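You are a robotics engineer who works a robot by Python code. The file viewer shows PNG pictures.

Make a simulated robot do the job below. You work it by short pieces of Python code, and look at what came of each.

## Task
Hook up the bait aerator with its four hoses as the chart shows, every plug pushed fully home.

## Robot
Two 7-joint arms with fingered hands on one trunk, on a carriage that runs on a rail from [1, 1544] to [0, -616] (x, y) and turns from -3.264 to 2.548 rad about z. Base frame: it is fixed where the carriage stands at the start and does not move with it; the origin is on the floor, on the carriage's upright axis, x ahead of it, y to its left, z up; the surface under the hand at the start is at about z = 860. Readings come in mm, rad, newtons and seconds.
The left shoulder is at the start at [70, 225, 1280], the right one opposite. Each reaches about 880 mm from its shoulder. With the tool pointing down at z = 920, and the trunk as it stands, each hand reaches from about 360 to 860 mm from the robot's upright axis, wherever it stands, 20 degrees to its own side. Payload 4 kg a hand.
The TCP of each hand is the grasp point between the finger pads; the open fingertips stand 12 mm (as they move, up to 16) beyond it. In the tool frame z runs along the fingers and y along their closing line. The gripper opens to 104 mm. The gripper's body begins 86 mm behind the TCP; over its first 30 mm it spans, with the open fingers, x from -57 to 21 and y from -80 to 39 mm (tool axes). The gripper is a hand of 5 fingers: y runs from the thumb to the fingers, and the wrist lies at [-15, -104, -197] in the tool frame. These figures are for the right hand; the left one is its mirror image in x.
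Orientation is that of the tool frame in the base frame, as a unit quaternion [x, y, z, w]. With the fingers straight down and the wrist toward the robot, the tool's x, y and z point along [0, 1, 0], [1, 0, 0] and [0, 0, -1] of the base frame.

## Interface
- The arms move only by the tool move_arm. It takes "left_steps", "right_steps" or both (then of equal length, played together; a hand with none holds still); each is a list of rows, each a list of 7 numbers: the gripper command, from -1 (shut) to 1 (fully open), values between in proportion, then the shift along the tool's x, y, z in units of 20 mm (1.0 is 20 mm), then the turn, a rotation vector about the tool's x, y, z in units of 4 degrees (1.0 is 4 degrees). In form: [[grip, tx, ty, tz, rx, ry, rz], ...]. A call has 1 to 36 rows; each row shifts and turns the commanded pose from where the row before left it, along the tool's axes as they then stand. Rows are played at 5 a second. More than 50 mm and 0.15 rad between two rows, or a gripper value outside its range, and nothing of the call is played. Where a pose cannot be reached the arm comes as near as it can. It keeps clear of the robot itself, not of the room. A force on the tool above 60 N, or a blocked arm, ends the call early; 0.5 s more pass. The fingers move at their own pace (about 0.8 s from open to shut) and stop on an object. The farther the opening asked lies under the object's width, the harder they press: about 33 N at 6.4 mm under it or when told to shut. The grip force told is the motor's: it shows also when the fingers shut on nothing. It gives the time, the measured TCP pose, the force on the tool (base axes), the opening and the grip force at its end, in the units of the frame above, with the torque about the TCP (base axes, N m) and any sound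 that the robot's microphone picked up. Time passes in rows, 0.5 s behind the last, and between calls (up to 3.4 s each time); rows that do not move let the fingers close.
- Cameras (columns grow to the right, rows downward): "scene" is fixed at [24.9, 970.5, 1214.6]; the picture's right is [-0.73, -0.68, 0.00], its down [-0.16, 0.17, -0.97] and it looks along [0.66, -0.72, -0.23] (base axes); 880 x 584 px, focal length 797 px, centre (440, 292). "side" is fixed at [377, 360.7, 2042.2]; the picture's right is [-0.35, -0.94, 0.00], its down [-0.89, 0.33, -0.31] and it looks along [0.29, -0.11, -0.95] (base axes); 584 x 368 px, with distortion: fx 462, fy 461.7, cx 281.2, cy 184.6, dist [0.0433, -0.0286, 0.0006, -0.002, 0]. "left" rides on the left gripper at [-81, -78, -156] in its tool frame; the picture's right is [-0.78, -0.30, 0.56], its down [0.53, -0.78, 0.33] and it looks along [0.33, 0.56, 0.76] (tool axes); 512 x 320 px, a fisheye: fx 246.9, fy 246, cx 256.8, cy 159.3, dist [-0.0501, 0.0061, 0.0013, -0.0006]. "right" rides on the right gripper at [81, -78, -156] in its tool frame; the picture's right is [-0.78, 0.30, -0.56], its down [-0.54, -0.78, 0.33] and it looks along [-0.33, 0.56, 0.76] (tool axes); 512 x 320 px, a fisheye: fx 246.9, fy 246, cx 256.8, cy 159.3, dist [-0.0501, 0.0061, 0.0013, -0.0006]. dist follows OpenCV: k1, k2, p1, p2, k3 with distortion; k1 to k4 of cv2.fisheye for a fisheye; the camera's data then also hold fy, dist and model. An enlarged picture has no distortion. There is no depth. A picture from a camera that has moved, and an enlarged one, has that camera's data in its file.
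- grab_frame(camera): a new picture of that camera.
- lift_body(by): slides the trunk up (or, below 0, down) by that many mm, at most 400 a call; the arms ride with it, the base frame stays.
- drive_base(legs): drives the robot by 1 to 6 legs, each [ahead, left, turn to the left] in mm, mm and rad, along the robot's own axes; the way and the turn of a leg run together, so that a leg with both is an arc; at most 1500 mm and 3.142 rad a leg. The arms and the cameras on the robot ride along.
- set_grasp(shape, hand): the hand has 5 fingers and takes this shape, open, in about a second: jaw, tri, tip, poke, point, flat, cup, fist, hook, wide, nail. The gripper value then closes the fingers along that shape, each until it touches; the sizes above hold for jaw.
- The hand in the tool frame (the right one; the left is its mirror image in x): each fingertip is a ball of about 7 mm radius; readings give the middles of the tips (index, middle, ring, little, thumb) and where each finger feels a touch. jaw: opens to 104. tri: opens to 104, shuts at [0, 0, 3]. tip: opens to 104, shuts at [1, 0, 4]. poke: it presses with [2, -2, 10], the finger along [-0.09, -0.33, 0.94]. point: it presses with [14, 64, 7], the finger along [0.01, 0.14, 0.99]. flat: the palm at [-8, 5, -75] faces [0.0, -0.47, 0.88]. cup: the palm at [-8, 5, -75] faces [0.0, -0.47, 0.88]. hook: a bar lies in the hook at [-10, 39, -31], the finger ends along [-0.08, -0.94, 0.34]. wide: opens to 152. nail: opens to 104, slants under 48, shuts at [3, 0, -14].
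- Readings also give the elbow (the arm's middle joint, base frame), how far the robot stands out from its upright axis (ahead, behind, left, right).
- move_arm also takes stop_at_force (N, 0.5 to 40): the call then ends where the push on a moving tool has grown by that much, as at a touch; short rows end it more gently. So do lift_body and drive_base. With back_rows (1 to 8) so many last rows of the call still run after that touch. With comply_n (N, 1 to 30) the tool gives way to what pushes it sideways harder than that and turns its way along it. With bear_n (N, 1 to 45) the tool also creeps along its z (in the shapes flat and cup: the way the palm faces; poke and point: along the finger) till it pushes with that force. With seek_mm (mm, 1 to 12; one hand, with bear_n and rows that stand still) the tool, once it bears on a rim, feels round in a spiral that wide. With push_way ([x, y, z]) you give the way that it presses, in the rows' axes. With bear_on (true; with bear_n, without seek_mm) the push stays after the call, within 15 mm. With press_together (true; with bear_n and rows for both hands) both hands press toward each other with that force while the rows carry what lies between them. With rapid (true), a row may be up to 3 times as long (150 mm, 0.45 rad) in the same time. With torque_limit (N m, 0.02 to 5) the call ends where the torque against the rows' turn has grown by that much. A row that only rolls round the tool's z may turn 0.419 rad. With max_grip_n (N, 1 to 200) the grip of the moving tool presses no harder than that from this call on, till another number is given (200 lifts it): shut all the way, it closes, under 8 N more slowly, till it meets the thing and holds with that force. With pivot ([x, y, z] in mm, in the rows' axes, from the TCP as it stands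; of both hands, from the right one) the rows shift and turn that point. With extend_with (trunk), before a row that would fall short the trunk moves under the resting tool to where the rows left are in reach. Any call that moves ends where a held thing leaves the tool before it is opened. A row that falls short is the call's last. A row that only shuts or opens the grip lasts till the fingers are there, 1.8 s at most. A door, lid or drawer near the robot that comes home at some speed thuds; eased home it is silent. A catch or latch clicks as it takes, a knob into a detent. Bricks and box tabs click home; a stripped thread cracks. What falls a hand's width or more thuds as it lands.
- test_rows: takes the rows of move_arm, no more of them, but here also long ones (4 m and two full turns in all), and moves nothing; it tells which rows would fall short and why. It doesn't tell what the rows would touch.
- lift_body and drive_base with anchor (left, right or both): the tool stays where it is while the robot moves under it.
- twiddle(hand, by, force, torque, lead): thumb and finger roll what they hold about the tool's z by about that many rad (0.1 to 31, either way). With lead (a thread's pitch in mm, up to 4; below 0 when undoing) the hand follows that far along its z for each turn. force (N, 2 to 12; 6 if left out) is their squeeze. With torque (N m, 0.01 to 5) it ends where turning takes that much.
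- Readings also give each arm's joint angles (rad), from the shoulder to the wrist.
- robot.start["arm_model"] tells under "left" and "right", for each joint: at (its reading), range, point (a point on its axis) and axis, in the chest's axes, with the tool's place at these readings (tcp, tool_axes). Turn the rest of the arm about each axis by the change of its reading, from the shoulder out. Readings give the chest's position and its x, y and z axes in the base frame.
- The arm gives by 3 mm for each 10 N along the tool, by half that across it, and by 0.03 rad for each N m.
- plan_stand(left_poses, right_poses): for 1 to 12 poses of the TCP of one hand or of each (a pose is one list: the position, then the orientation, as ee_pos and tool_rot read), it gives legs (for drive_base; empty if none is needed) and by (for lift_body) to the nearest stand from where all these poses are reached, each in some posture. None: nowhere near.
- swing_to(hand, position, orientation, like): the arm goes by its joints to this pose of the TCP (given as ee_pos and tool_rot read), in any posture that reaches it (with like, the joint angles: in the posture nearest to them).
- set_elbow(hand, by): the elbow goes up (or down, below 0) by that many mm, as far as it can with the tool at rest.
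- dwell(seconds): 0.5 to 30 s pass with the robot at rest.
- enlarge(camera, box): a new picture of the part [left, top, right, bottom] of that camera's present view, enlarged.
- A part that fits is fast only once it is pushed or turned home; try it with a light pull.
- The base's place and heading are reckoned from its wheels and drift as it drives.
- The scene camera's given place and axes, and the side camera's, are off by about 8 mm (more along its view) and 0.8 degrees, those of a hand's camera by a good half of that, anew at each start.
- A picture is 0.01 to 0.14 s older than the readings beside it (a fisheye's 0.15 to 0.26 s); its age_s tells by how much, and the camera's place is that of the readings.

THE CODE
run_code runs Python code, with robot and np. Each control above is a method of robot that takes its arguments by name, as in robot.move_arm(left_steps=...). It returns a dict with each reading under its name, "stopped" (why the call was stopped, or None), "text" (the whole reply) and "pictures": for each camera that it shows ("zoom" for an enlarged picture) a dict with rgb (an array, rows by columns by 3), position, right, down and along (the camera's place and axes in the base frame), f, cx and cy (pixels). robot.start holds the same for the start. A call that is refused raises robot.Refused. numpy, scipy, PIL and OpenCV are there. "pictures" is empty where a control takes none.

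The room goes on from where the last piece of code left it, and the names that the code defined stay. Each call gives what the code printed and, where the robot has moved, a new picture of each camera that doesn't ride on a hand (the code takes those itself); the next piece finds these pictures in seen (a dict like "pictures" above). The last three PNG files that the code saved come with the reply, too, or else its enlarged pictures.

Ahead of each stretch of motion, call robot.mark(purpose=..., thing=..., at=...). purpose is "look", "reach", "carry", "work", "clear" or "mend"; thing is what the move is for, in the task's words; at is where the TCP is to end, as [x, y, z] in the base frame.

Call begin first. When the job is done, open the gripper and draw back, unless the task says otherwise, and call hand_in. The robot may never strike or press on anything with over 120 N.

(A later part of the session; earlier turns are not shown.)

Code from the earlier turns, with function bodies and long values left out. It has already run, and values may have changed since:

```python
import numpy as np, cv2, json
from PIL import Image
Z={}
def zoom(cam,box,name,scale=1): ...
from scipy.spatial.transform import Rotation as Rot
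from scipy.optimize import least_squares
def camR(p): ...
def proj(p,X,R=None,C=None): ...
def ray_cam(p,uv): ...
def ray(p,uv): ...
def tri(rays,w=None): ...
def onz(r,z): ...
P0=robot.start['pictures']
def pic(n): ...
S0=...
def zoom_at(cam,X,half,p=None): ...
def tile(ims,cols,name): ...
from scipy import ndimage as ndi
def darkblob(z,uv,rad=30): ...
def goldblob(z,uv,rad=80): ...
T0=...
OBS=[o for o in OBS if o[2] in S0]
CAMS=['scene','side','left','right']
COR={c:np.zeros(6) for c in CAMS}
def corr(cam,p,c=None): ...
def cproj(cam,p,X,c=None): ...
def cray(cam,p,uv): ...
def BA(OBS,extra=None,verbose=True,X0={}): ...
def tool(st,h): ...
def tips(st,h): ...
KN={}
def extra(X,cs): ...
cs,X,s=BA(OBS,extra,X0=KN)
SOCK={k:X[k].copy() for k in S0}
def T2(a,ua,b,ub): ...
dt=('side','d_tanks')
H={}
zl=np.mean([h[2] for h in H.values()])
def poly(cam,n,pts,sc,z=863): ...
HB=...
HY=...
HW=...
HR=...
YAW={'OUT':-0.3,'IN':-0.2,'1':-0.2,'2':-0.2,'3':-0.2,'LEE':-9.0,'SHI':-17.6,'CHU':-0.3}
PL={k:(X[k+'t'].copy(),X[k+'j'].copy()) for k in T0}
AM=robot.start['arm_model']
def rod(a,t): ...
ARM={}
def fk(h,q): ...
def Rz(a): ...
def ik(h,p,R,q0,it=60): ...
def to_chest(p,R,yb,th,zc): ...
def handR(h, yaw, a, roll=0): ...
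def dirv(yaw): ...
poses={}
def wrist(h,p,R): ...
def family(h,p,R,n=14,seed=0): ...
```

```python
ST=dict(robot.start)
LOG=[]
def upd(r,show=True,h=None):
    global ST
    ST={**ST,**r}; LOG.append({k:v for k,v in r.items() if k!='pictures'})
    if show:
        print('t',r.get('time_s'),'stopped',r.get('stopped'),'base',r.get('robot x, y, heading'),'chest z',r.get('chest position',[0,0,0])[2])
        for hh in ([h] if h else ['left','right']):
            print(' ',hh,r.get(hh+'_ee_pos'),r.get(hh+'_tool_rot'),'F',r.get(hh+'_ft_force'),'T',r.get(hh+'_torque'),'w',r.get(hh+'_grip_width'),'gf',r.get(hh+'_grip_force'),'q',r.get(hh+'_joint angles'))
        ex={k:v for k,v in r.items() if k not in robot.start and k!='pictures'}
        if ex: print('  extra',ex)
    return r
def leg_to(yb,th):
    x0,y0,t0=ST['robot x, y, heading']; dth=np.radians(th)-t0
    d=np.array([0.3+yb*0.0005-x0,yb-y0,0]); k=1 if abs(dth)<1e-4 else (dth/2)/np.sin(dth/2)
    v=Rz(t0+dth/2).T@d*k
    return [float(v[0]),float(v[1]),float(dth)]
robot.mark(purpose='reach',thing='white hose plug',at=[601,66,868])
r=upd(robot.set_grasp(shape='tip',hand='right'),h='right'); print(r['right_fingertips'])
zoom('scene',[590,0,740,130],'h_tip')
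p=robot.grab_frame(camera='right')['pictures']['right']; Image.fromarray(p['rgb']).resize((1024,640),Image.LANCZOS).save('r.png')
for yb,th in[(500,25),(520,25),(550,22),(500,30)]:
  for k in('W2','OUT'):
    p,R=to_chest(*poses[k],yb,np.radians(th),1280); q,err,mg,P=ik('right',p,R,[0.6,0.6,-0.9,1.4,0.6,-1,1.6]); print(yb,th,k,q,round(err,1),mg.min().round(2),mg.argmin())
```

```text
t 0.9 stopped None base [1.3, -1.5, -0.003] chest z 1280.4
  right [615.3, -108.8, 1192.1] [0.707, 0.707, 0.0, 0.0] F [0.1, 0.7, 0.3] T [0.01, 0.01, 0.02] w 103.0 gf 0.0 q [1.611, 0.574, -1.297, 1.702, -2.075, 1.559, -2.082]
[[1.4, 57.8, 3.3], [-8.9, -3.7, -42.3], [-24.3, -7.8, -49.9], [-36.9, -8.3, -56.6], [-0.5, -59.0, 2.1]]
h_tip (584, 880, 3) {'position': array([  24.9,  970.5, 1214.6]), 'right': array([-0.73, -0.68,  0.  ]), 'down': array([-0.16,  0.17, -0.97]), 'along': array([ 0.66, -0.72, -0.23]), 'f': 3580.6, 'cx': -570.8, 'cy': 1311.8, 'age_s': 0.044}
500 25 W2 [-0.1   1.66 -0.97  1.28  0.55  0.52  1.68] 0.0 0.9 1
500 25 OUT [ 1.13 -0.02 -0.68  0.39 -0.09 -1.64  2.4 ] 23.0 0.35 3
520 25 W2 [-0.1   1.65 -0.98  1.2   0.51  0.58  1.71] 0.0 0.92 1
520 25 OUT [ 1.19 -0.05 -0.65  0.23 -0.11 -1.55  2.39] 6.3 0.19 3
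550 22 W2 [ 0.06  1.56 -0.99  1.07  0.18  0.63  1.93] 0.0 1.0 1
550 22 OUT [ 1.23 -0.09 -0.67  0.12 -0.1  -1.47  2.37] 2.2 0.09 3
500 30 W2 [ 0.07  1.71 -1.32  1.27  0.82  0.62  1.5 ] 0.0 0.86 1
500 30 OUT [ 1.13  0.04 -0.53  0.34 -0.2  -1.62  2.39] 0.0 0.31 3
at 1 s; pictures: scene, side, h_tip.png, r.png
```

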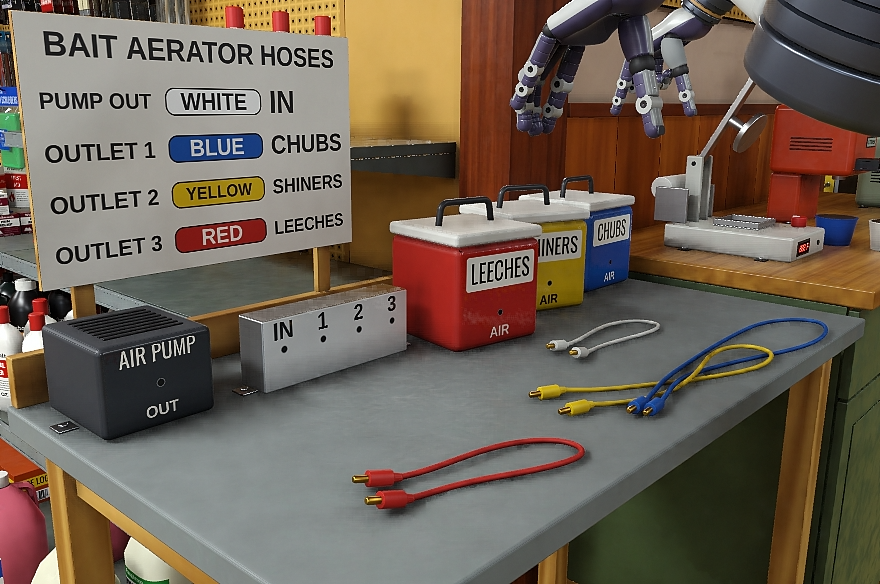

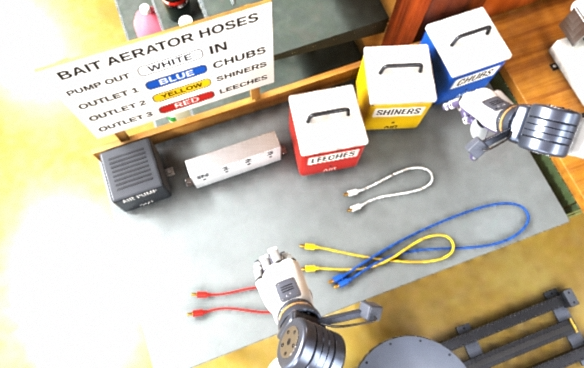

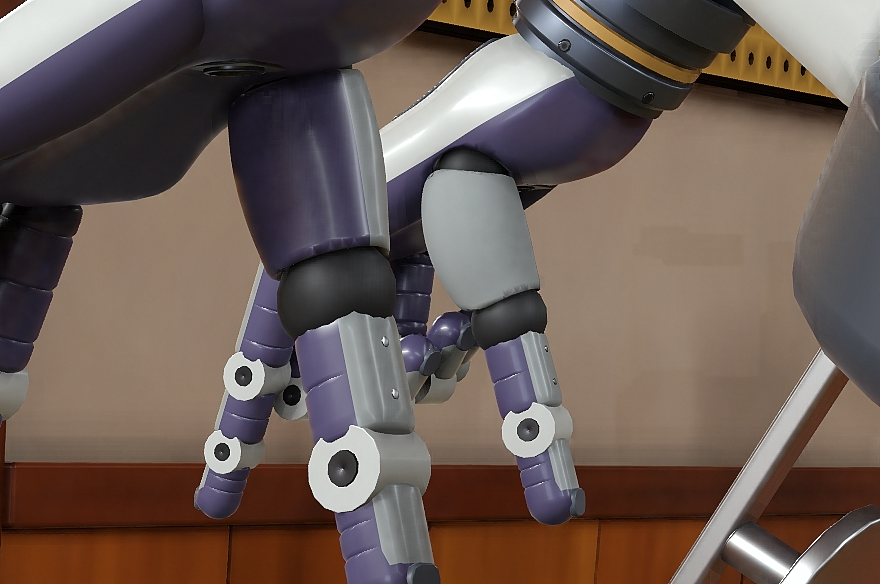

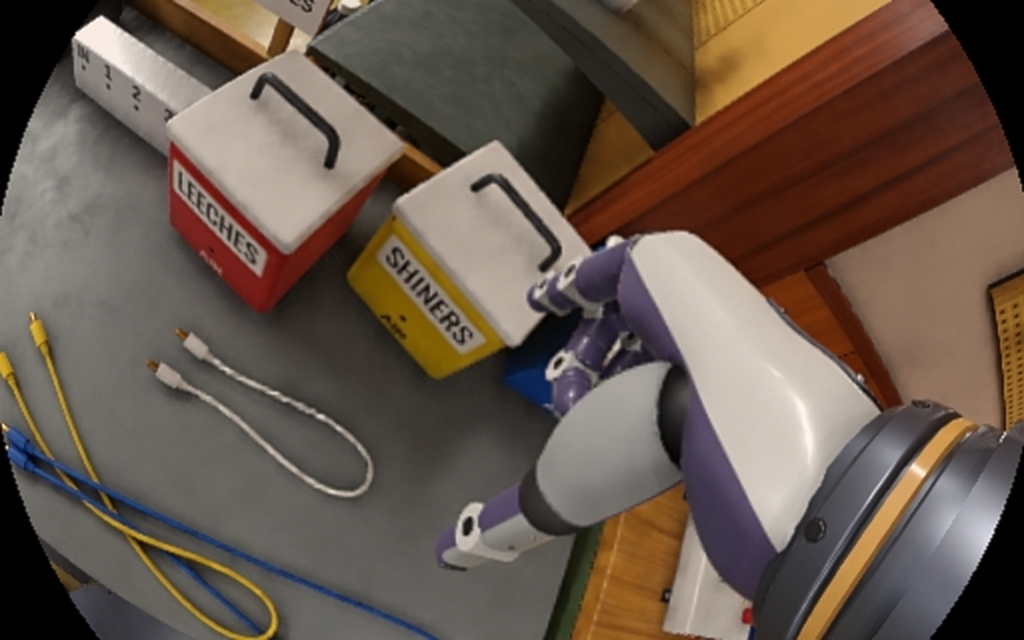

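```python
def slerp(R0,R1,t): return R0@Rot.from_rotvec(Rot.from_matrix(R0.T@R1).as_rotvec()*t).as_matrix()
def track(h,q,path,yb,th,zc=1280,show=3):
    m=ARM[h]; lo,hi=m['rng'].T; mid=(lo+hi)/2; half=(hi-lo)/2; q=np.array(q,float)
    for i,(p,R) in enumerate(path):
        p,R=to_chest(p,R,yb,np.radians(th),zc); q0=q.copy()
        for k in range(8):
            pp,RR,P,A=fk(h,q); e=np.concatenate([(p-pp)/300,Rot.from_matrix(R@RR.T).as_rotvec()])
            J=np.concatenate([np.cross(A,pp-P).T/300,A.T]); Jp=J.T@np.linalg.inv(J@J.T+1e-3*np.eye(6))
            q=np.clip(q+Jp@e+(np.eye(7)-Jp@J)@(-((q-mid)/half)**3*0.02),lo,hi)
        if i%show==0 or i==len(path)-1: print(i,q,'err',(np.linalg.norm(e)*300).round(1),'step',np.abs(q-q0).max().round(2),'elb',P[3].round())
    return q
yb,th=600,28
hov=(np.array([596,52,940.]),handR('right',93.5,32))
q,err,mg,P=ik('right',*to_chest(*hov,yb,np.radians(th),1280),[0.1,1.3,-0.9,1.2,0.4,0.5,1.6]); print(q,err,P[3])
q0=np.array(ST['right_joint angles'])
for t in np.linspace(0,1,11):
    p,R,P,A=fk('right',q0+(q-q0)*t); f=lambda v:(Rz(np.radians(th))@v+[0,yb,1280]).round()
    print(t.round(1),f(p),'cam',f(p+R@[81,-78,-156]),'elb',f(P[3]))
path=[(np.array([596+t*0,52+t*524,940.]),handR('right',93.5*(1-t),32-10*t)) for t in np.linspace(0,1,16)]+[(np.array([596+t*187,576,940-30*t]),handR('right',0,22)) for t in np.linspace(0,1,6)]
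track('right',q,path,yb,th,show=2); q_hov=q
```

```text
[-0.09  1.62 -1.24  0.73  0.64  1.13  1.88] 3.9322497118546717e-13 [  76.4  -565.45   -1.89]
0.0 [ 594.  793. 1192.] cam [ 487.  828. 1348.] elb [ 507.  424. 1297.]
0.1 [ 585.  760. 1098.] cam [ 590.  798. 1286.] elb [ 503.  388. 1250.]
0.2 [ 576.  721. 1024.] cam [ 681.  724. 1185.] elb [ 490.  349. 1210.]
0.3 [573. 671. 961.] cam [ 724.  610. 1063.] elb [ 468.  309. 1182.]
0.4 [572. 606. 904.] cam [702. 474. 956.] elb [ 442.  270. 1165.]
0.5 [568. 524. 856.] cam [632. 347. 894.] elb [ 414.  232. 1160.]
0.6 [560. 431. 824.] cam [548. 249. 886.] elb [ 387.  199. 1167.]
0.7 [552. 333. 815.] cam [487. 185. 919.] elb [ 363.  172. 1185.]
0.8 [551. 234. 830.] cam [466. 137. 972.] elb [ 345.  152. 1212.]
0.9 [565. 139. 871.] cam [ 482.   89. 1037.] elb [ 335.  140. 1244.]
1.0 [596.  52. 940.] cam [ 519.   33. 1115.] elb [ 333.  137. 1278.]
0 [-0.09  1.62 -1.24  0.73  0.64  1.13  1.88] err 0.0 step 0.0 elb [  76. -565.   -2.]
2 [-0.04  1.87 -1.3   1.35  1.02  0.71  1.61] err 0.0 step 0.26 elb [  78. -556.   81.]
4 [ 0.28  1.94 -1.39  1.73  1.68  0.31  0.97] err 0.0 step 0.44 elb [  45. -549.  101.]
6 [-0.04  1.97 -1.04  2.01  2.81  0.53  0.11] err 0.0 step 0.38 elb [  85. -545.  115.]
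8 [-0.73  2.25 -0.47  2.19  2.86  0.89  0.39] err 107.7 step 0.33 elb [ 214. -500.  140.]
10 [-0.96  2.57 -0.29  2.32  2.86  0.95  0.86] err 195.4 step 0.12 elb [ 313. -415.  145.]
12 [-0.95  2.57  0.12  2.51  2.86  1.35  0.64] err 422.7 step 0.3 elb [ 312. -408.  155.]
14 [-1.15  2.57  1.36  2.51  2.86  2.01 -0.44] err 804.6 step 0.58 elb [ 342. -394.  117.]
16 [-1.15  2.57  1.38  2.51  2.86  2.01 -0.48] err 811.7 step 0.0 elb [ 342. -394.  117.]
18 [-1.15  2.57  1.32  2.51  2.86  2.01 -0.12] err 834.1 step 0.2 elb [ 342. -394.  116.]
20 [-1.15  2.17  1.13  2.51  2.86  2.01  0.42] err 751.9 step 0.25 elb [ 262. -496.   76.]
21 [-1.15  2.16  1.14  2.42  2.86  2.01  0.41] err 761.3 step 0.09 elb [ 260. -498.   75.]
at 1 s; pictures: none, as the robot has not moved
```

```python
yb,th=100,25
hov=(np.array([597,45,1000.]),handR('right',93.5,32))
def swingpath(h,q0,q,yb,th,zc=1280):
    for t in np.linspace(0,1,11):
        p,R,P,A=fk(h,q0+(q-q0)*t); f=lambda v:(Rz(np.radians(th))@v+[0,yb,zc]).round()
        print(t.round(1),f(p),'cam',f(p+R@[81 if h=='right' else -81,-78,-156]),'elb',f(P[3]))
for g in ([0.3,0.9,-0.9,2.0,0.3,-1.0,1.6],[0.6,1.3,-1.3,2.0,0.3,-0.6,1.8]):
    q,err,mg,P=ik('right',*to_chest(*hov,yb,np.radians(th),1280),g,12); print(q,err,P[3])
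    swingpath('right',q0,q,yb,th)
pk=(np.array([601,64,868.]),handR('right',93.5,32))
qq=track('right',q,[(hov[0]+(pk[0]-hov[0])*t,pk[1]) for t in np.linspace(0,1,5)],yb,th)
path=[(np.array([601+t*90,614-38*t,930.]),handR('right',93.5*(1-t),32-10*t)) for t in np.linspace(0,1,12)]+[(np.array([691+t*92,576,930-20*t]),handR('right',0,22)) for t in np.linspace(0,1,4)]
track('right',qq,path,650,th,show=2);
```

```text
[ 0.39  1.35 -0.68  2.11  0.77 -0.72  1.48] 5.323749025552295e-13 [ 117.3  -554.13  -73.39]
0.0 [ 603.  262. 1192.] cam [ 498.  303. 1348.] elb [ 497. -102. 1297.]
0.1 [ 545.  296. 1167.] cam [ 525.  284. 1358.] elb [ 494. -129. 1264.]
0.2 [ 504.  317. 1183.] cam [ 572.  247. 1349.] elb [ 486. -157. 1234.]
0.3 [ 497.  320. 1219.] cam [ 618.  198. 1305.] elb [ 473. -185. 1209.]
0.4 [ 525.  305. 1247.] cam [ 636.  148. 1236.] elb [ 456. -214. 1190.]
0.5 [ 572.  274. 1251.] cam [ 615.  107. 1165.] elb [ 436. -242. 1177.]
0.6 [ 619.  232. 1224.] cam [ 564.   79. 1121.] elb [ 416. -269. 1171.]
0.7 [ 649.  185. 1174.] cam [ 511.   65. 1116.] elb [ 395. -294. 1171.]
0.8 [ 655.  137. 1113.] cam [ 482.   57. 1140.] elb [ 374. -317. 1178.]
0.9 [ 637.   90. 1053.] cam [ 489.   47. 1168.] elb [ 356. -337. 1190.]
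1.0 [ 597.   45. 1000.] cam [ 520.   26. 1175.] elb [ 340. -353. 1207.]
[ 0.84  1.42 -1.18  2.11  0.73 -0.65  1.6 ] 4.258038879203347e-13 [ 127.85 -557.95  -41.81]
0.0 [ 603.  262. 1192.] cam [ 498.  303. 1348.] elb [ 497. -102. 1297.]
0.1 [ 551.  290. 1167.] cam [ 526.  285. 1358.] elb [ 494. -130. 1275.]
0.2 [ 511.  309. 1176.] cam [ 571.  250. 1349.] elb [ 487. -159. 1256.]
0.3 [ 499.  315. 1203.] cam [ 615.  204. 1308.] elb [ 477. -187. 1239.]
0.4 [ 518.  306. 1226.] cam [ 634.  153. 1241.] elb [ 464. -215. 1227.]
0.5 [ 557.  283. 1230.] cam [ 612.  109. 1171.] elb [ 448. -242. 1218.]
0.6 [ 599.  247. 1208.] cam [ 560.   78. 1126.] elb [ 430. -268. 1213.]
0.7 [ 629.  203. 1164.] cam [ 504.   63. 1119.] elb [ 411. -293. 1213.]
0.8 [ 639.  153. 1109.] cam [ 475.   58. 1143.] elb [ 391. -315. 1217.]
0.9 [ 628.  100. 1052.] cam [ 484.   50. 1170.] elb [ 371. -335. 1226.]
1.0 [ 597.   45. 1000.] cam [ 520.   26. 1175.] elb [ 352. -352. 1238.]
0 [ 0.83  1.41 -1.17  2.11  0.73 -0.65  1.6 ] err 0.0 step 0.01 elb [ 128. -558.  -42.]
3 [ 0.63  1.25 -1.18  1.93  0.42 -0.55  1.76] err 0.0 step 0.1 elb [ 151. -541.  -97.]
4 [ 0.57  1.18 -1.16  1.86  0.33 -0.52  1.79] err 0.0 step 0.08 elb [ 156. -532. -119.]
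0 [ 0.68  1.27 -1.16  1.98  0.51 -0.6   1.71] err 0.0 step 0.17 elb [ 150. -544.  -87.]
2 [ 0.61  1.19 -1.06  2.03  0.33 -0.94  1.99] err 0.0 step 0.17 elb [ 160. -534. -112.]
4 [ 0.6   1.06 -1.    2.01  0.27 -1.28  2.14] err 0.0 step 0.17 elb [ 182. -513. -143.]
6 [ 0.62  0.91 -0.94  1.93  0.24 -1.57  2.25] err 0.0 step 0.14 elb [ 209. -483. -173.]
8 [ 0.66  0.75 -0.88  1.78  0.21 -1.81  2.35] err 0.0 step 0.11 elb [ 239. -447. -195.]
10 [ 0.72  0.61 -0.81  1.58  0.17 -1.99  2.43] err 0.0 step 0.11 elb [ 269. -408. -207.]
12 [ 0.75  0.54 -0.78  1.46  0.16 -2.01  2.48] err 16.0 step 0.0 elb [ 284. -388. -208.]
14 [ 0.85  0.46 -0.77  1.14  0.11 -1.87  2.4 ] err 0.0 step 0.17 elb [ 314. -363. -193.]
15 [ 0.92  0.4  -0.77  0.95  0.09 -1.76  2.36] err 0.0 step 0.2 elb [ 332. -345. -181.]
at 1 s; pictures: none, as the robot has not moved
```

```python
def quat(R): return [float(v) for v in Rot.from_matrix(R).as_quat()]
robot.mark(purpose='reach',thing='white hose plug',at=[601,66,868])
lg=leg_to(100,25); print(lg)
upd(robot.drive_base(legs=[lg]))
r=upd(robot.swing_to(hand='right',position=[597,45,1000],orientation=quat(hov[1]),like=[0.6,1.3,-0.95,2.1,0.7,-0.72,1.55]))
def snap(cam,name=None,s=2):
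    p=robot.grab_frame(camera=cam)['pictures'][cam]
    if name: Image.fromarray(p['rgb']).resize((int(p['rgb'].shape[1]*s),int(p['rgb'].shape[0]*s)),Image.LANCZOS).save(name+'.png')
    return p
pr=snap('right','r')
```

```text
[21.06113625793139, 100.13447345320866, 0.4393323129985824]
t 3.3 stopped None base [-0.9, 102.6, 0.452] chest z 1280.2
  left [263.9, 581.3, 1181.5] [0.532, 0.847, 0.0, 0.0] F [0.5, 0.1, 0.6] T [0.0, 0.02, -0.02] w 103.4 gf 0.0 q [0.993, 1.342, -0.56, 2.297, 1.276, -1.566, 0.829]
  right [600.1, 273.8, 1193.1] [0.531, 0.847, 0.0, 0.0] F [0.4, -0.5, 0.1] T [-0.02, 0.01, -0.02] w 104.0 gf 0.0 q [1.611, 0.574, -1.297, 1.702, -2.075, 1.559, -2.082]
t 8.0 stopped None base [-0.9, 102.7, 0.452] chest z 1280.5
  left [261.9, 581.8, 1181.3] [0.532, 0.847, 0.0, 0.0] F [-0.3, -0.2, -0.1] T [0.01, 0.0, -0.04] w 103.4 gf 0.0 q [0.99, 1.342, -0.56, 2.299, 1.276, -1.564, 0.829]
  right [596.8, 46.8, 999.3] [0.66, 0.699, 0.189, -0.202] F [1.2, 0.5, -0.3] T [0.01, -0.02, 0.01] w 104.0 gf 0.1 q [0.55, 1.428, -0.885, 2.112, 0.749, -0.654, 1.566]
at 8 s; pictures: scene, side, r.png
```

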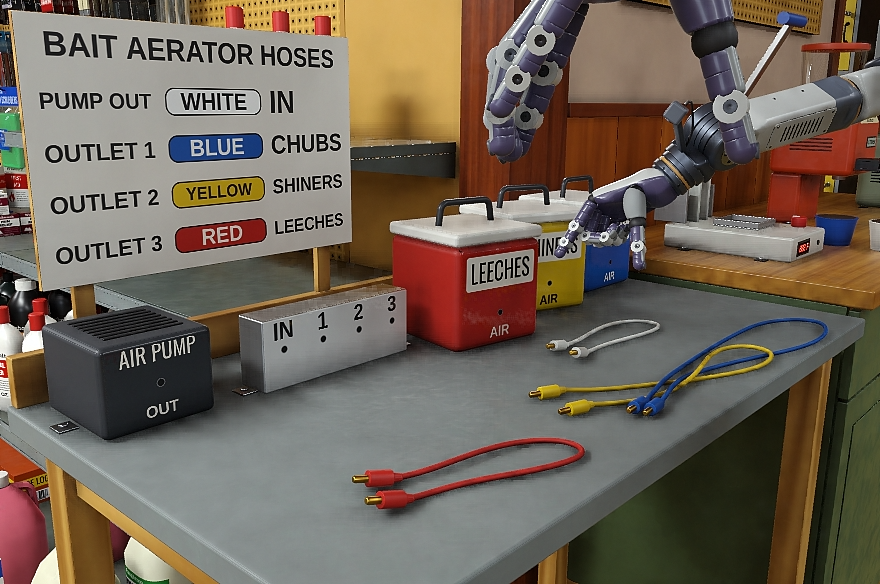

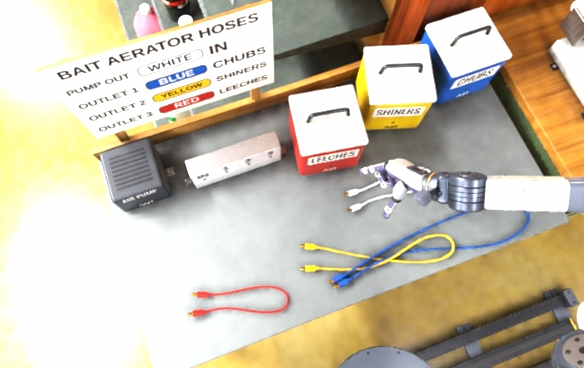

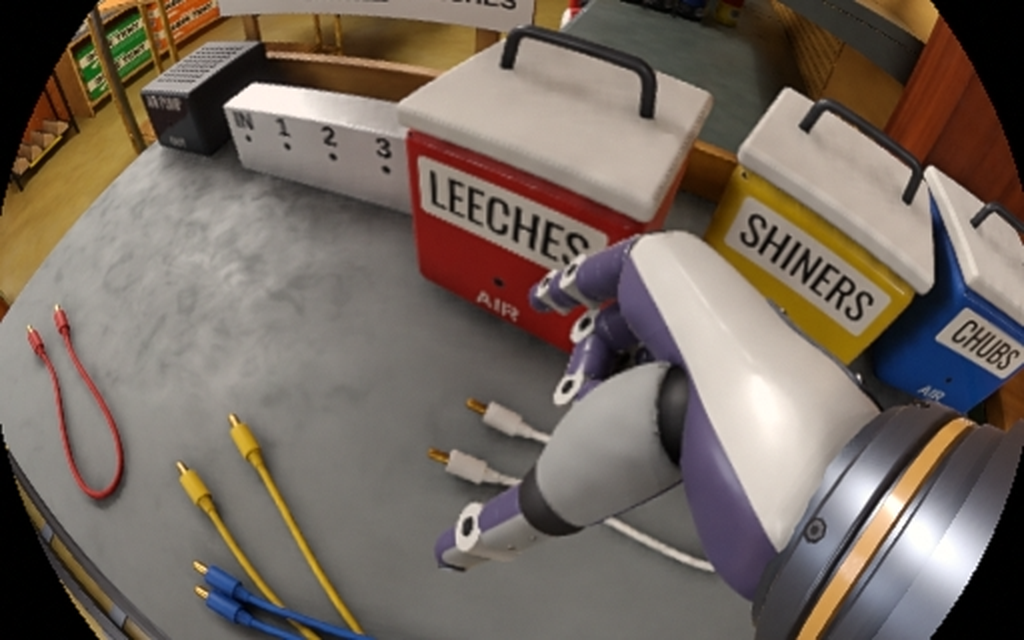

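```python
STANDS=[np.array([1.3,-1.5,0.])]; DR=[np.zeros(4)]   # drift: dx,dy,dtheta,dz ; world = D(odom)
def new_stand():
    x,y,t=ST['robot x, y, heading']; prev=Dm(len(DR)-1); STANDS.append(np.array([x,y,0.])); DR.append(np.array([0,DR[-1][1],DR[-1][2],DR[-1][3]]))
def Dm(k=-1,d=None):
    d=DR[k] if d is None else d; Q=Rz(d[2]); return Q, STANDS[k]+np.array([d[0],d[1],d[3]])-Q@STANDS[k]
def o2w(p,k=-1): Q,t=Dm(k); return np.array(p)@Q.T+t
def w2o(p,k=-1): Q,t=Dm(k); return (np.array(p)-t)@Q
def corr(cam,p,c=None,d=None):
    c=COR[cam] if c is None else c; R=camR(p)
    R,C=R@Rot.from_rotvec(c[:3]).as_matrix(), np.array(p['position'],float)+R@c[3:]
    if cam in('left','right'):
        Q,t=Dm(p.get('stand',0),d); R,C=Q@R,Q@C+t
    return R,C
def snap(cam,name=None,s=2):
    p=robot.grab_frame(camera=cam)['pictures'][cam]; p['stand']=len(DR)-1
    if name: Image.fromarray(p['rgb']).resize((int(p['rgb'].shape[1]*s),int(p['rgb'].shape[0]*s)),Image.LANCZOS).save(name+'.png')
    return p
def zoomw(cam,Xw,half,p=None):
    p=p or snap(cam); R,C=corr(cam,p)
    if ((np.array(Xw)-C)@R)[2]<10: return None
    u,v=cproj(cam,p,Xw)[0]; H,W=p['rgb'].shape[:2]
    if not(2<u<W-2 and 2<v<H-2): return None
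    hw=half*(W/H if cam in('scene','side') else 1)
    box=[max(0,u-hw),max(0,v-half),min(W,u+hw),min(H,v+half)]
    try: z=robot.enlarge(camera=cam,box=[int(round(b)) for b in box])['pictures']['zoom']
    except robot.Refused as e: print('ref',e); return None
    z['stand']=len(DR)-1; return z
def circle3(c,n,r,N=40):
    n=n/np.linalg.norm(n); a=np.cross(n,[0,0,1.]); a/=np.linalg.norm(a); b=np.cross(n,a); t=np.linspace(0,2*np.pi,N,endpoint=False)
    return c+r*(np.cos(t)[:,None]*a+np.sin(t)[:,None]*b)
def find_sock(cam,k,p,search=9):
    z=zoomw(cam,SOCK[k],18 if cam!='scene' else 40,p)
    if z is None: return None
    R,C=corr(cam,z); n=dirv(YAW[k]); v=SOCK[k]-C
    if (v@n)/np.linalg.norm(v)<0.12: return None
    e=cproj(cam,z,circle3(SOCK[k],n,3.7)); c=cproj(cam,z,SOCK[k])[0]; area=cv2.contourArea(e.astype(np.float32))
    H,W=z['rgb'].shape[:2]
    if not(10<c[0]<W-10 and 10<c[1]<H-10) or area<15: return None
    def mask(r):
        e=cproj(cam,z,circle3(SOCK[k],n,r))-c; m=np.zeros((2*s+1,2*s+1),np.uint8); cv2.fillPoly(m,[np.round((e+s)*16).astype(np.int32)],255,cv2.LINE_AA,4); return m/255.
    s=int(np.abs(e-c).max()*2)+3
    m0,m1,m2=mask(3.5),mask(4.0),mask(5.0 if k=='OUT' else 6.5)
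    ker=(m2-m1)/(m2-m1).sum()-m0/m0.sum()
    g=np.log(z['rgb'].astype(np.float32).max(2)+15); resp=cv2.filter2D(g,-1,ker.astype(np.float32))
    rad=search*np.abs(e-c).max()/3.7; yy,xx=np.mgrid[:H,:W]; resp[np.hypot(xx-c[0],yy-c[1])>rad]=-9
    y,x=np.unravel_index(resp.argmax(),resp.shape)
    uv,a=darkblob(z,(x,y),s)
    ok=np.linalg.norm(uv-[x+.5,y+.5])<2.5 and 0.55<a/area<1.6 and resp.max()>0.25
    return dict(z=z,uv=uv if ok else np.array([x+.5,y+.5]),pred=c,ok=ok,score=resp.max(),ratio=a/area)
def see_socks(cam,keys=None,name='socks.png',search=9):
    p=snap(cam); out={}; ims=[]
    for k in (keys or SOCK):
        f=find_sock(cam,k,p,search)
        if f is None: continue
        out[k]=f; im=f['z']['rgb'].copy(); cv2.drawMarker(im,tuple(int(v) for v in f['uv']),(0,255,0) if f['ok'] else (255,0,0),cv2.MARKER_CROSS,9,1); cv2.drawMarker(im,tuple(int(v) for v in f['pred']),(0,255,255),cv2.MARKER_TILTED_CROSS,7,1)
        im=cv2.getRectSubPix(im,(200,200),tuple(float(round(v)) for v in f['pred'])); cv2.putText(im,k,(3,15),0,0.5,(0,255,0),1); ims.append(im)
        print(cam,k,f['ok'],'d',f['uv']-f['pred'],'score',round(float(f['score']),2),'ratio',round(f['ratio'],2))
    if ims and name: tile(ims,4,name)
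    return out
new_stand()
fs=see_socks('right')
ims=[]; ZF={}
for nm,t in [('Rin',tips(ST,'right')[0]),('Rth',tips(ST,'right')[4]),('Lth',tips(ST,'left')[4]),('Lmi',tips(ST,'left')[0])]:
    z=zoomw('scene',t,49); ZF[nm]=(z,t); u,v=cproj('scene',z,t)[0]; im=z['rgb'].copy(); r=6.5*z['f']/((t-z['position'])@z['along']); cv2.circle(im,(int(u),int(v)),int(r),(0,255,0),1)
    ims.append(cv2.getRectSubPix(im,(300,300),(float(round(u)),float(round(v)))))
tile(ims,4,'a.png');
```

```text
right OUT True d [15.18  5.66] score 0.81 ratio 0.87
right IN True d [18.06  7.61] score 1.42 ratio 1.28
right 1 True d [16.14  7.41] score 1.45 ratio 1.26
right 2 True d [13.93  7.09] score 1.45 ratio 1.26
right 3 True d [12.02  7.04] score 1.53 ratio 1.27
right LEE True d [8.07 3.63] score 1.4 ratio 1.22
right SHI False d [  5.12 -54.93] score 0.23 ratio 2.37
right CHU True d [-10.17   0.86] score 1.35 ratio 1.12
at 8 s; pictures: socks.png, a.png
```

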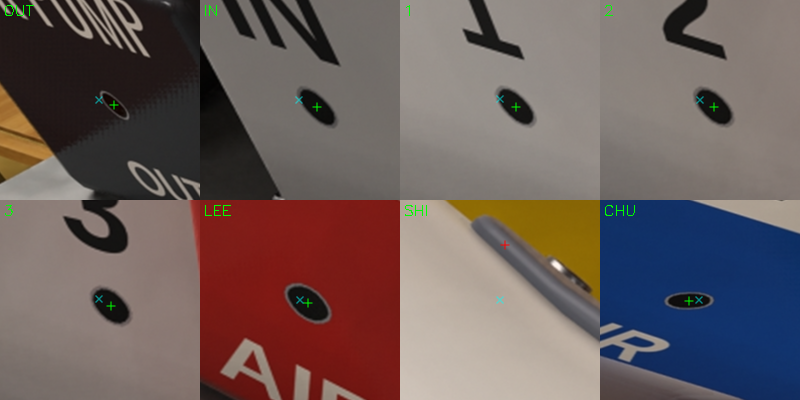

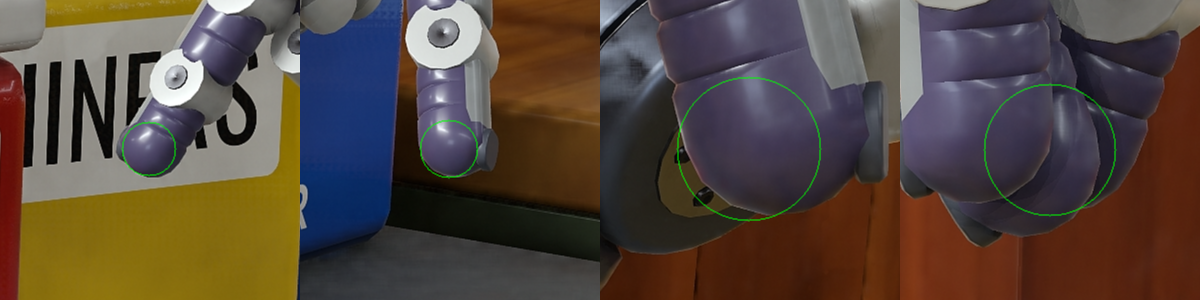

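```python
for k,f in fs.items():
    if f['ok']: OBS.append(('right',f['z'],k,f['uv']))
KN={n:(v,0) if not isinstance(v,tuple) else v for n,v in KN.items()}
def add_known(cam,z,name,uv,Xo,s=0.6):
    OBS.append((cam,z,name,np.array(uv,float),s)); KN[name]=(np.array(Xo,float),len(DR)-1)
for nm,off in [('Rin',(0,-1.5)),('Rth',(0,-0.5))]:
    z,t=ZF[nm]; add_known('scene',z,nm+'1_',np.round(cproj('scene',z,t)[0])+off,t)
XP={**X}
def BA2(verbose=True):
    names=sorted({o[2] for o in OBS if o[2] not in KN}); nS=len(DR)
    init=[XP[n] if n in XP else tri([cray(o[0],o[1],o[3]) for o in OBS if o[2]==n])[0] for n in names]
    x0=np.concatenate([COR[c] for c in CAMS]+DR+init+[[909.6]]); o0=24+4*nS
    rc=np.array([ray_cam(o[1],o[3]) for o in OBS]); Rn=np.array([camR(o[1]) for o in OBS]); Cn=np.array([o[1]['position'] for o in OBS],float)
    ci=np.array([CAMS.index(o[0]) for o in OBS]); si=np.array([o[1].get('stand',0) if o[0] in('left','right') else 0 for o in OBS])
    sg=np.array([o[4] if len(o)>4 else ((0.25 if o[0] in('scene','side') else 0.4) if o[2] in S0 else 0.6) for o in OBS])
    idx={n:i for i,n in enumerate(names)}
    def res(x,show=False):
        cs=x[:24].reshape(4,6); ds=x[24:o0].reshape(nS,4).copy(); Xs=x[o0:-1].reshape(-1,3); zs=x[-1]
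        d0=ds[0].copy(); ds[0]=0
        QT=[Dm(k,ds[k]) for k in range(nS)]; Q=np.array([q for q,t in QT]); T=np.array([t for q,t in QT])
        dR=Rot.from_rotvec(cs[:,:3]).as_matrix()
        C=Cn+np.einsum('nij,nj->ni',Rn,cs[ci,3:]); dd=np.einsum('nij,njk,nk->ni',Rn,dR[ci],rc)
        C=np.einsum('nij,nj->ni',Q[si],C)+T[si]; dd=np.einsum('nij,nj->ni',Q[si],dd)
        P=np.array([Q[KN[o[2]][1]]@KN[o[2]][0]+T[KN[o[2]][1]] if o[2] in KN else Xs[idx[o[2]]] for o in OBS])
        v=P-C; e=v-dd*(v*dd).sum(1)[:,None]
        if show:
            for o,ee,s in zip(OBS,e,sg):
                if np.linalg.norm(ee)>2.2*s: print('res',o[0],o[1].get('stand',0),o[2],ee)
        r=[(e/sg[:,None]).ravel(),d0]
        for i,c in enumerate(CAMS):
            k=1 if i<2 else 0.55
            r.append(cs[i,:3]/(np.radians(0.8)*k/1.4)); r.append(cs[i,3:]/(np.array([5,5,12])*k))
        for k in range(1,nS):
            r.append([ds[k,0]/1.5,(ds[k,1]-ds[k-1,1])/4,(ds[k,2]-ds[k-1,2])/0.008,ds[k,3]/0.5])
        for n in names:
            if n in('IN','1','2','3'): r.append([(Xs[idx[n],2]-zs)/0.15])
            if n in('OUT','LEE','SHI','CHU'): r.append([(Xs[idx[n],2]-zs)/0.4])
        return np.concatenate(r)
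    s=least_squares(res,x0,loss='soft_l1',f_scale=2,x_scale='jac',max_nfev=40); x=s.x; res(x,verbose)
    for i,c in enumerate(CAMS): COR[c]=x[6*i:6*i+6].copy()
    for k in range(1,nS): DR[k]=x[24+4*k:28+4*k].copy()
    for n in names: XP[n]=x[o0+3*idx[n]:o0+3*idx[n]+3].copy()
    for k in SOCK: SOCK[k]=XP[k].copy()
    if verbose:
        for c in CAMS: print(c,np.degrees(COR[c][:3]),COR[c][3:])
        print('drift',[(d[0].round(1),d[1].round(1),np.degrees(d[2]).round(2),d[3].round(1)) for d in DR[-2:]]); print({k:v.round(1).tolist() for k,v in SOCK.items()})
BA2()
from scipy.optimize import minimize
DIM=dict(rp=3.2,lp=14.,rb=8.,lb=24.,r1=5.,r2=3.6,lr=10.)
def plug_prims(F,d,D=None):
    D=D or DIM   # F: centre of the body's front face, d: unit axis toward the pin tip
    a=np.cross(d,[0,0,1.]); a/=np.linalg.norm(a); b=np.cross(d,a); t=np.linspace(0,2*np.pi,32,endpoint=False); c=np.cos(t)[:,None]*a+np.sin(t)[:,None]*b
    f=lambda L: np.concatenate([F+d*s+c*r for s,r in L])
    return [f([(D['lp'],D['rp']-1.1),(D['lp']-1.3,D['rp']),(0,D['rp'])]),f([(0,D['rb']-.6),(-.6,D['rb']),(-D['lb']+.6,D['rb']),(-D['lb'],D['rb']-.6)]),f([(-D['lb'],D['r1']),(-D['lb']-D['lr'],D['r2'])])]
def hulls(view,F,d,D=None):
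    z,R,C=view[:3]; out=[]
    for P in plug_prims(F,d,D):
        uv=proj(z,P,R,C)-0.5; out.append(cv2.convexHull(uv.astype(np.float32))[:,0,:])
    return out
def samples(h,n):
    q=np.vstack([h,h[:1]]).astype(float); L=np.r_[0,np.cumsum(np.linalg.norm(np.diff(q,axis=0),axis=1))]; s=(np.arange(n)+.5)/n*L[-1]
    f=lambda s: np.stack([np.interp(s%L[-1],L,q[:,0]),np.interp(s%L[-1],L,q[:,1])],1)
    p=f(s); t=f(s+1)-f(s-1); t/=np.linalg.norm(t,axis=1)[:,None]; nn=np.stack([t[:,1],-t[:,0]],1)
    if ((p-h.mean(0))*nn).sum()<0: nn=-nn
    return p,nn
def mkview(cam,z):
    R,C=corr(cam,z); lab=cv2.cvtColor(z['rgb'].astype(np.float32)/255,cv2.COLOR_RGB2Lab); lab[...,0]*=0.7
    return (z,R,C,lab,{})
def plug_score(views,F,d,blur_mm,D=None):
    tot=0
    for v in views:
        z,R,C,lab,cache=v
        if blur_mm not in cache:
            ppm=z['f']/((F-C)@R)[2]; sg=max(0.8,blur_mm*ppm); cache[blur_mm]=(cv2.GaussianBlur(lab,(0,0),sg),sg)
        im,sg=cache[blur_mm]; hs=hulls(v,F,d,D)
        for h,n in zip(hs,(50,70,16)):
            p,nn=samples(h,n); pts=np.vstack([p+nn*sg,p-nn*sg])
            val=np.stack([ndi.map_coordinates(im[...,c],[pts[:,1],pts[:,0]],order=1,mode='nearest') for c in range(3)],1)
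            g=np.linalg.norm(val[:n]-val[n:],axis=1); tot+=(g/(g+15)).sum()
    return tot/len(views)/136
def yp2d(y,p): y,p=np.radians([y,p]); return np.array([np.cos(y)*np.cos(p),np.sin(y)*np.cos(p),np.sin(p)])
def d2yp(d): return np.degrees([np.arctan2(d[1],d[0]),np.arcsin(d[2]/np.linalg.norm(d))])
def fit_plug(views,F,d,blurs=(1.0,0.5,0.25),pen=None):
    M=F-d*4; x=np.r_[M,d2yp(d)/3]
    def un(x): dd=yp2d(*(x[3:]*3)); return x[:3]+dd*4,dd
    for b in blurs:
        f=lambda x:-plug_score(views,*un(x),b)+(pen(*un(x)) if pen else 0)
        s=minimize(f,x,method='Nelder-Mead',options=dict(initial_simplex=np.vstack([x,x+np.eye(5)*b*1.2]),xatol=0.03,fatol=1e-4,maxfev=400)); x=s.x
    return (*un(x),-s.fun)
def show_plug(views,F,d,name,size=400,extra=None):
    ims=[]
    for v in views:
        im=v[0]['rgb'].copy(); hs=hulls(v,F,d); c=np.vstack(hs); ctr=(c.min(0)+c.max(0))/2; w=int(max(np.ptp(c,axis=0))*1.5)
        sc=size/w; A=np.array([[sc,0,size/2-ctr[0]*sc],[0,sc,size/2-ctr[1]*sc]]); im=cv2.warpAffine(im,A,(size,size),flags=cv2.INTER_CUBIC)
        for h in hs: cv2.polylines(im,[np.round(((h-ctr)*sc+size/2)*8).astype(np.int32)],True,(0,255,0),1,cv2.LINE_AA,3)
        if extra is not None:
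            for P,r in extra:
                u=(proj(v[0],P,v[1],v[2])[0]-.5-ctr)*sc+size/2; cv2.circle(im,(int(u[0]),int(u[1])),max(2,int(r*sc*v[0]['f']/((P-v[2])@v[1])[2])),(0,255,255),1,cv2.LINE_AA)
        ims.append(im)
    if name: tile(ims,len(ims),name)
    return ims
def plug_views(M,cams=('scene','side','right')):
    vs=[]
    for c in cams:
        p=snap(c); R,C=corr(c,p); dist=np.linalg.norm(M-C)
        z=zoomw(c,M,max({'scene':49,'side':31}.get(c,20),45*p['f']/dist),p)
        if z is not None: vs.append(mkview(c,z))
    return vs
import time; t0=time.time()
PLG={}; ims=[]
for k in ('R1','Y1','W2'):
    t,j=XP[k+'t'],XP[k+'j']; d=(t-j)/np.linalg.norm(t-j); F=t-d*14
    vs=plug_views(F-d*10); F2,d2,sc=fit_plug(vs,F,d); print(k,F,d2yp(d),F2,d2yp(d2),sc,time.time()-t0); PLG[k]=(F2,d2,vs); ims+=show_plug(vs,F2,d2,None,330)
tile(ims,3,'a.png');
```

```text
res right 0 Y2j [-1.34 -0.34 -0.04]
scene [-0.4   0.07 -0.59] [-6.01  6.42 14.11]
side [-0.42 -0.09 -0.24] [-0.12  2.33  0.49]
left [0.1 0.  0.2] [-1.12  4.17 -5.02]
right [ 0.05  0.37 -0.65] [-4.13 -0.62 -4.94]
drift [(np.float64(0.0), np.float64(0.0), np.float64(0.0), np.float64(0.0)), (np.float64(-1.2), np.float64(0.3), np.float64(0.13), np.float64(0.4))]
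{'OUT': [793.8, 579.1, 910.3], 'IN': [794.5, 419.1, 910.3], '1': [794.7, 359.0, 910.3], '2': [795.1, 299.0, 910.3], '3': [795.3, 239.0, 910.3], 'LEE': [717.5, 100.3, 910.4], 'SHI': [775.3, -102.6, 910.3], 'CHU': [797.5, -330.4, 910.4]}
R1 [529.02 525.55 872.56] [69.56  9.25] [529.33 525.7  872.02] [70.03  9.74] 0.4217683970928192 12.749228239059448
Y1 [550.13 232.98 868.05] [65.27 -0.2 ] [550.3  233.35 868.22] [65.21 -0.14] 0.45262014865875244 22.044158220291138
W2 [598.22  83.96 873.47] [93.63 11.26] [598.43  84.81 873.38] [95.16 14.84] 0.3964519500732422 30.886494159698486
at 8 s; pictures: a.png
```

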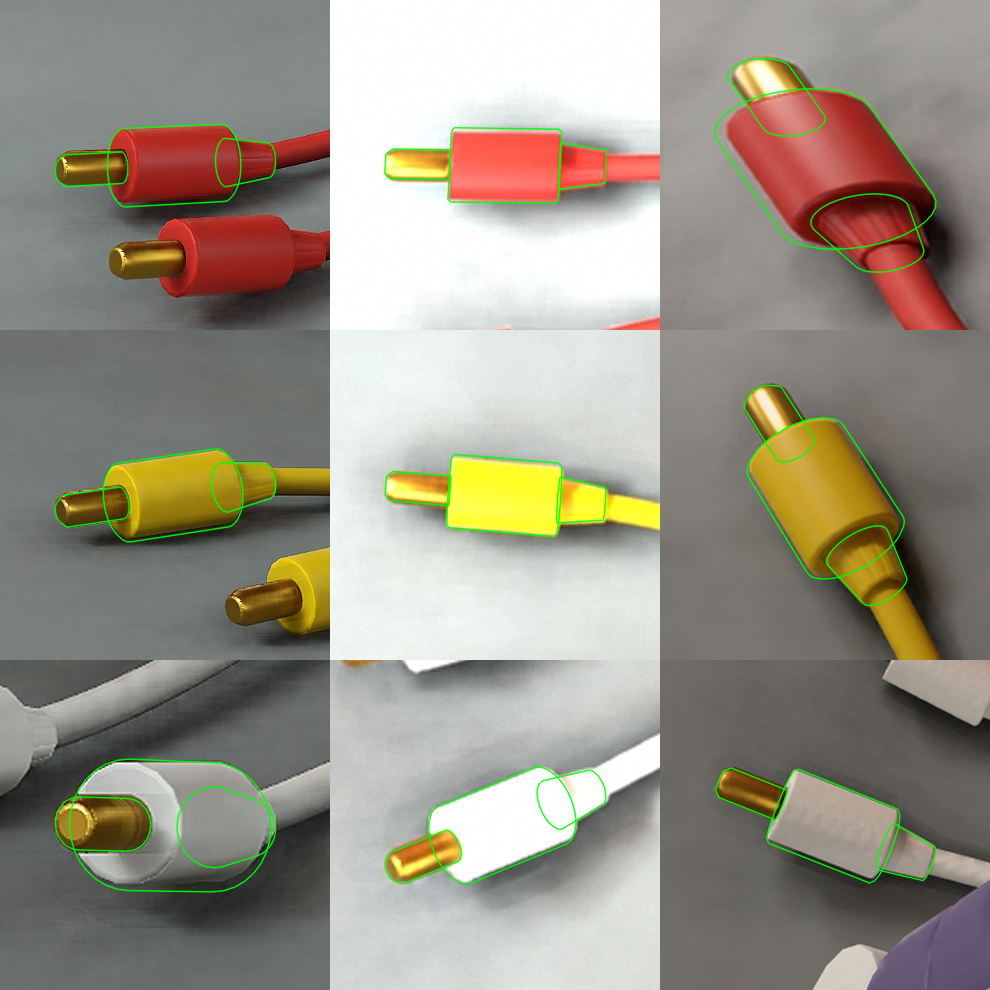

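```python
F,d,vs=PLG['Y1']; F1,d1,vs1=PLG['R1']
for key,vals in [('rb',[7,7.25,7.5,7.75,8]),('rp',[2.8,3,3.2,3.4]),('lp',[13,13.5,14,14.5,15]),('lb',[23,23.5,24,24.5,25]),('r1',[4.5,5,5.5]),('r2',[3,3.3,3.6,4])]:
    sc=[plug_score(vs,F,d,0.25,{**DIM,key:v})+plug_score(vs1[:2],F1,d1,0.25,{**DIM,key:v}) for v in vals]; print(key,vals,np.round(np.array(sc)*100,1))
    DIM[key]=vals[int(np.argmax(sc))]
print(DIM)
ft=np.array([l['right_fingertips'] for l in LOG]); print(ft[:,[0,4]]); ftm=ft.mean(0)
p_,R_=tool(ST,'right'); ims=[]
for nm,i in [('hin',0),('hth',4)]:
    t=p_+R_@ftm[i]; z=zoomw('right',o2w(t),24); ZF[nm]=(z,t); u,v=cproj('right',z,o2w(t))[0]; im=z['rgb'].copy(); R,C=corr('right',z)
    e=cproj('right',z,circle3(o2w(t),o2w(t)-C,6.5)); cv2.polylines(im,[np.round(e*8).astype(np.int32)],True,(0,255,0),1,cv2.LINE_AA,3); print(nm,u,v)
    ims.append(np.clip(im*1.3,0,255).astype(np.uint8))
tile(ims,2,'a.png');
```

```text
rb [7, 7.25, 7.5, 7.75, 8] [ 95.4 101.3 103.   99.8  93.9]
rp [2.8, 3, 3.2, 3.4] [ 98.  101.  103.  103.3]
lp [13, 13.5, 14, 14.5, 15] [101.3 102.9 103.3 101.1  97.6]
lb [23, 23.5, 24, 24.5, 25] [ 96.3 101.1 103.3 100.8  97.8]
r1 [4.5, 5, 5.5] [102.9 103.3 103. ]
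r2 [3, 3.3, 3.6, 4] [102.4 102.9 103.3 102.7]
{'rp': 3.4, 'lp': 14, 'rb': 7.5, 'lb': 24, 'r1': 5, 'r2': 3.6, 'lr': 10.0}
[[[  1.4  57.8   3.3]
  [ -0.5 -59.    2.1]]

 [[  1.   57.7   2.2]
  [ -0.6 -59.9   2.1]]

 [[  1.   57.7   2.2]
  [ -0.6 -59.9   2.1]]]
hin 253.96461486956053 253.95652020320273
hth 271.54971004180203 231.65874946655333
at 8 s; pictures: a.png
```

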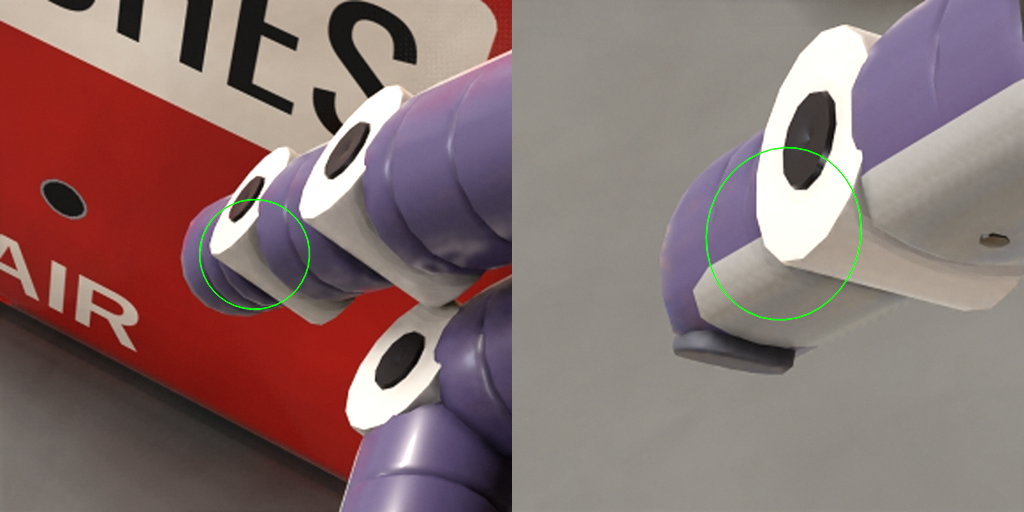

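```python
DIM['rp']=3.25
p_,R_=tool(ST,'right')
add_known('right',ZF['hin'][0],'hin1_',(238,258),p_+R_@[1.0,57.7,2.2],0.4)
add_known('right',ZF['hth'][0],'hth1_',(235,262),p_+R_@[-0.6,-59.9,2.1],0.6)
BA2()
def ctr_meas(k):
    t,j=XP[k+'t'],XP[k+'j']; d=(t-j)/np.linalg.norm(t-j); return t-d*14,d
ims=[]
for k in('W2','Y1'):
    F,d=ctr_meas(k); vs=[mkview(c,v[0]) for c,v in zip(('scene','side','right'),PLG[k][2])]
    F2,d2,sc=fit_plug(vs,F,d,(0.6,0.3)); print(k,F,d2yp(d),F2,d2yp(d2),sc); PLG[k]=(F2,d2,vs); ims+=show_plug(vs,F2,d2,None,330)
tile(ims,3,'a.png');
for nm in('Rin','Rth'):
    z,t=ZF[nm]; print(nm,cproj('scene',z,o2w(t)),[o[3] for o in OBS if o[2]==nm+'1_'])
```

```text
scene [-0.38  0.04 -0.55] [-5.72  6.68 13.96]
side [-0.34 -0.07 -0.24] [ 0.09  2.26 -0.8 ]
left [0.14 0.   0.18] [-0.69  3.25 -5.19]
right [ 0.01  0.31 -0.69] [-1.56 -1.38 -3.89]
drift [(np.float64(0.0), np.float64(0.0), np.float64(0.0), np.float64(0.0)), (np.float64(-1.5), np.float64(1.7), np.float64(0.07), np.float64(0.7))]
{'OUT': [795.4, 578.6, 909.9], 'IN': [796.1, 418.3, 910.0], '1': [796.3, 358.1, 910.0], '2': [796.7, 298.0, 910.0], '3': [796.9, 237.9, 910.0], 'LEE': [719.0, 98.9, 910.1], 'SHI': [777.0, -104.5, 909.9], 'CHU': [798.8, -331.6, 910.1]}
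W2 [599.56  82.52 872.89] [93.63 11.26] [599.98  83.56 873.09] [95.06 13.59] 0.46455419063568115
Y1 [551.3  231.89 867.52] [65.29 -0.15] [551.52 232.27 867.96] [65.18 -0.22] 0.5187143683433533
Rin [[442.67 288.34]] [array([442. , 288.5])]
Rth [[442.4  292.53]] [array([441. , 294.5])]
at 8 s; pictures: a.png
```

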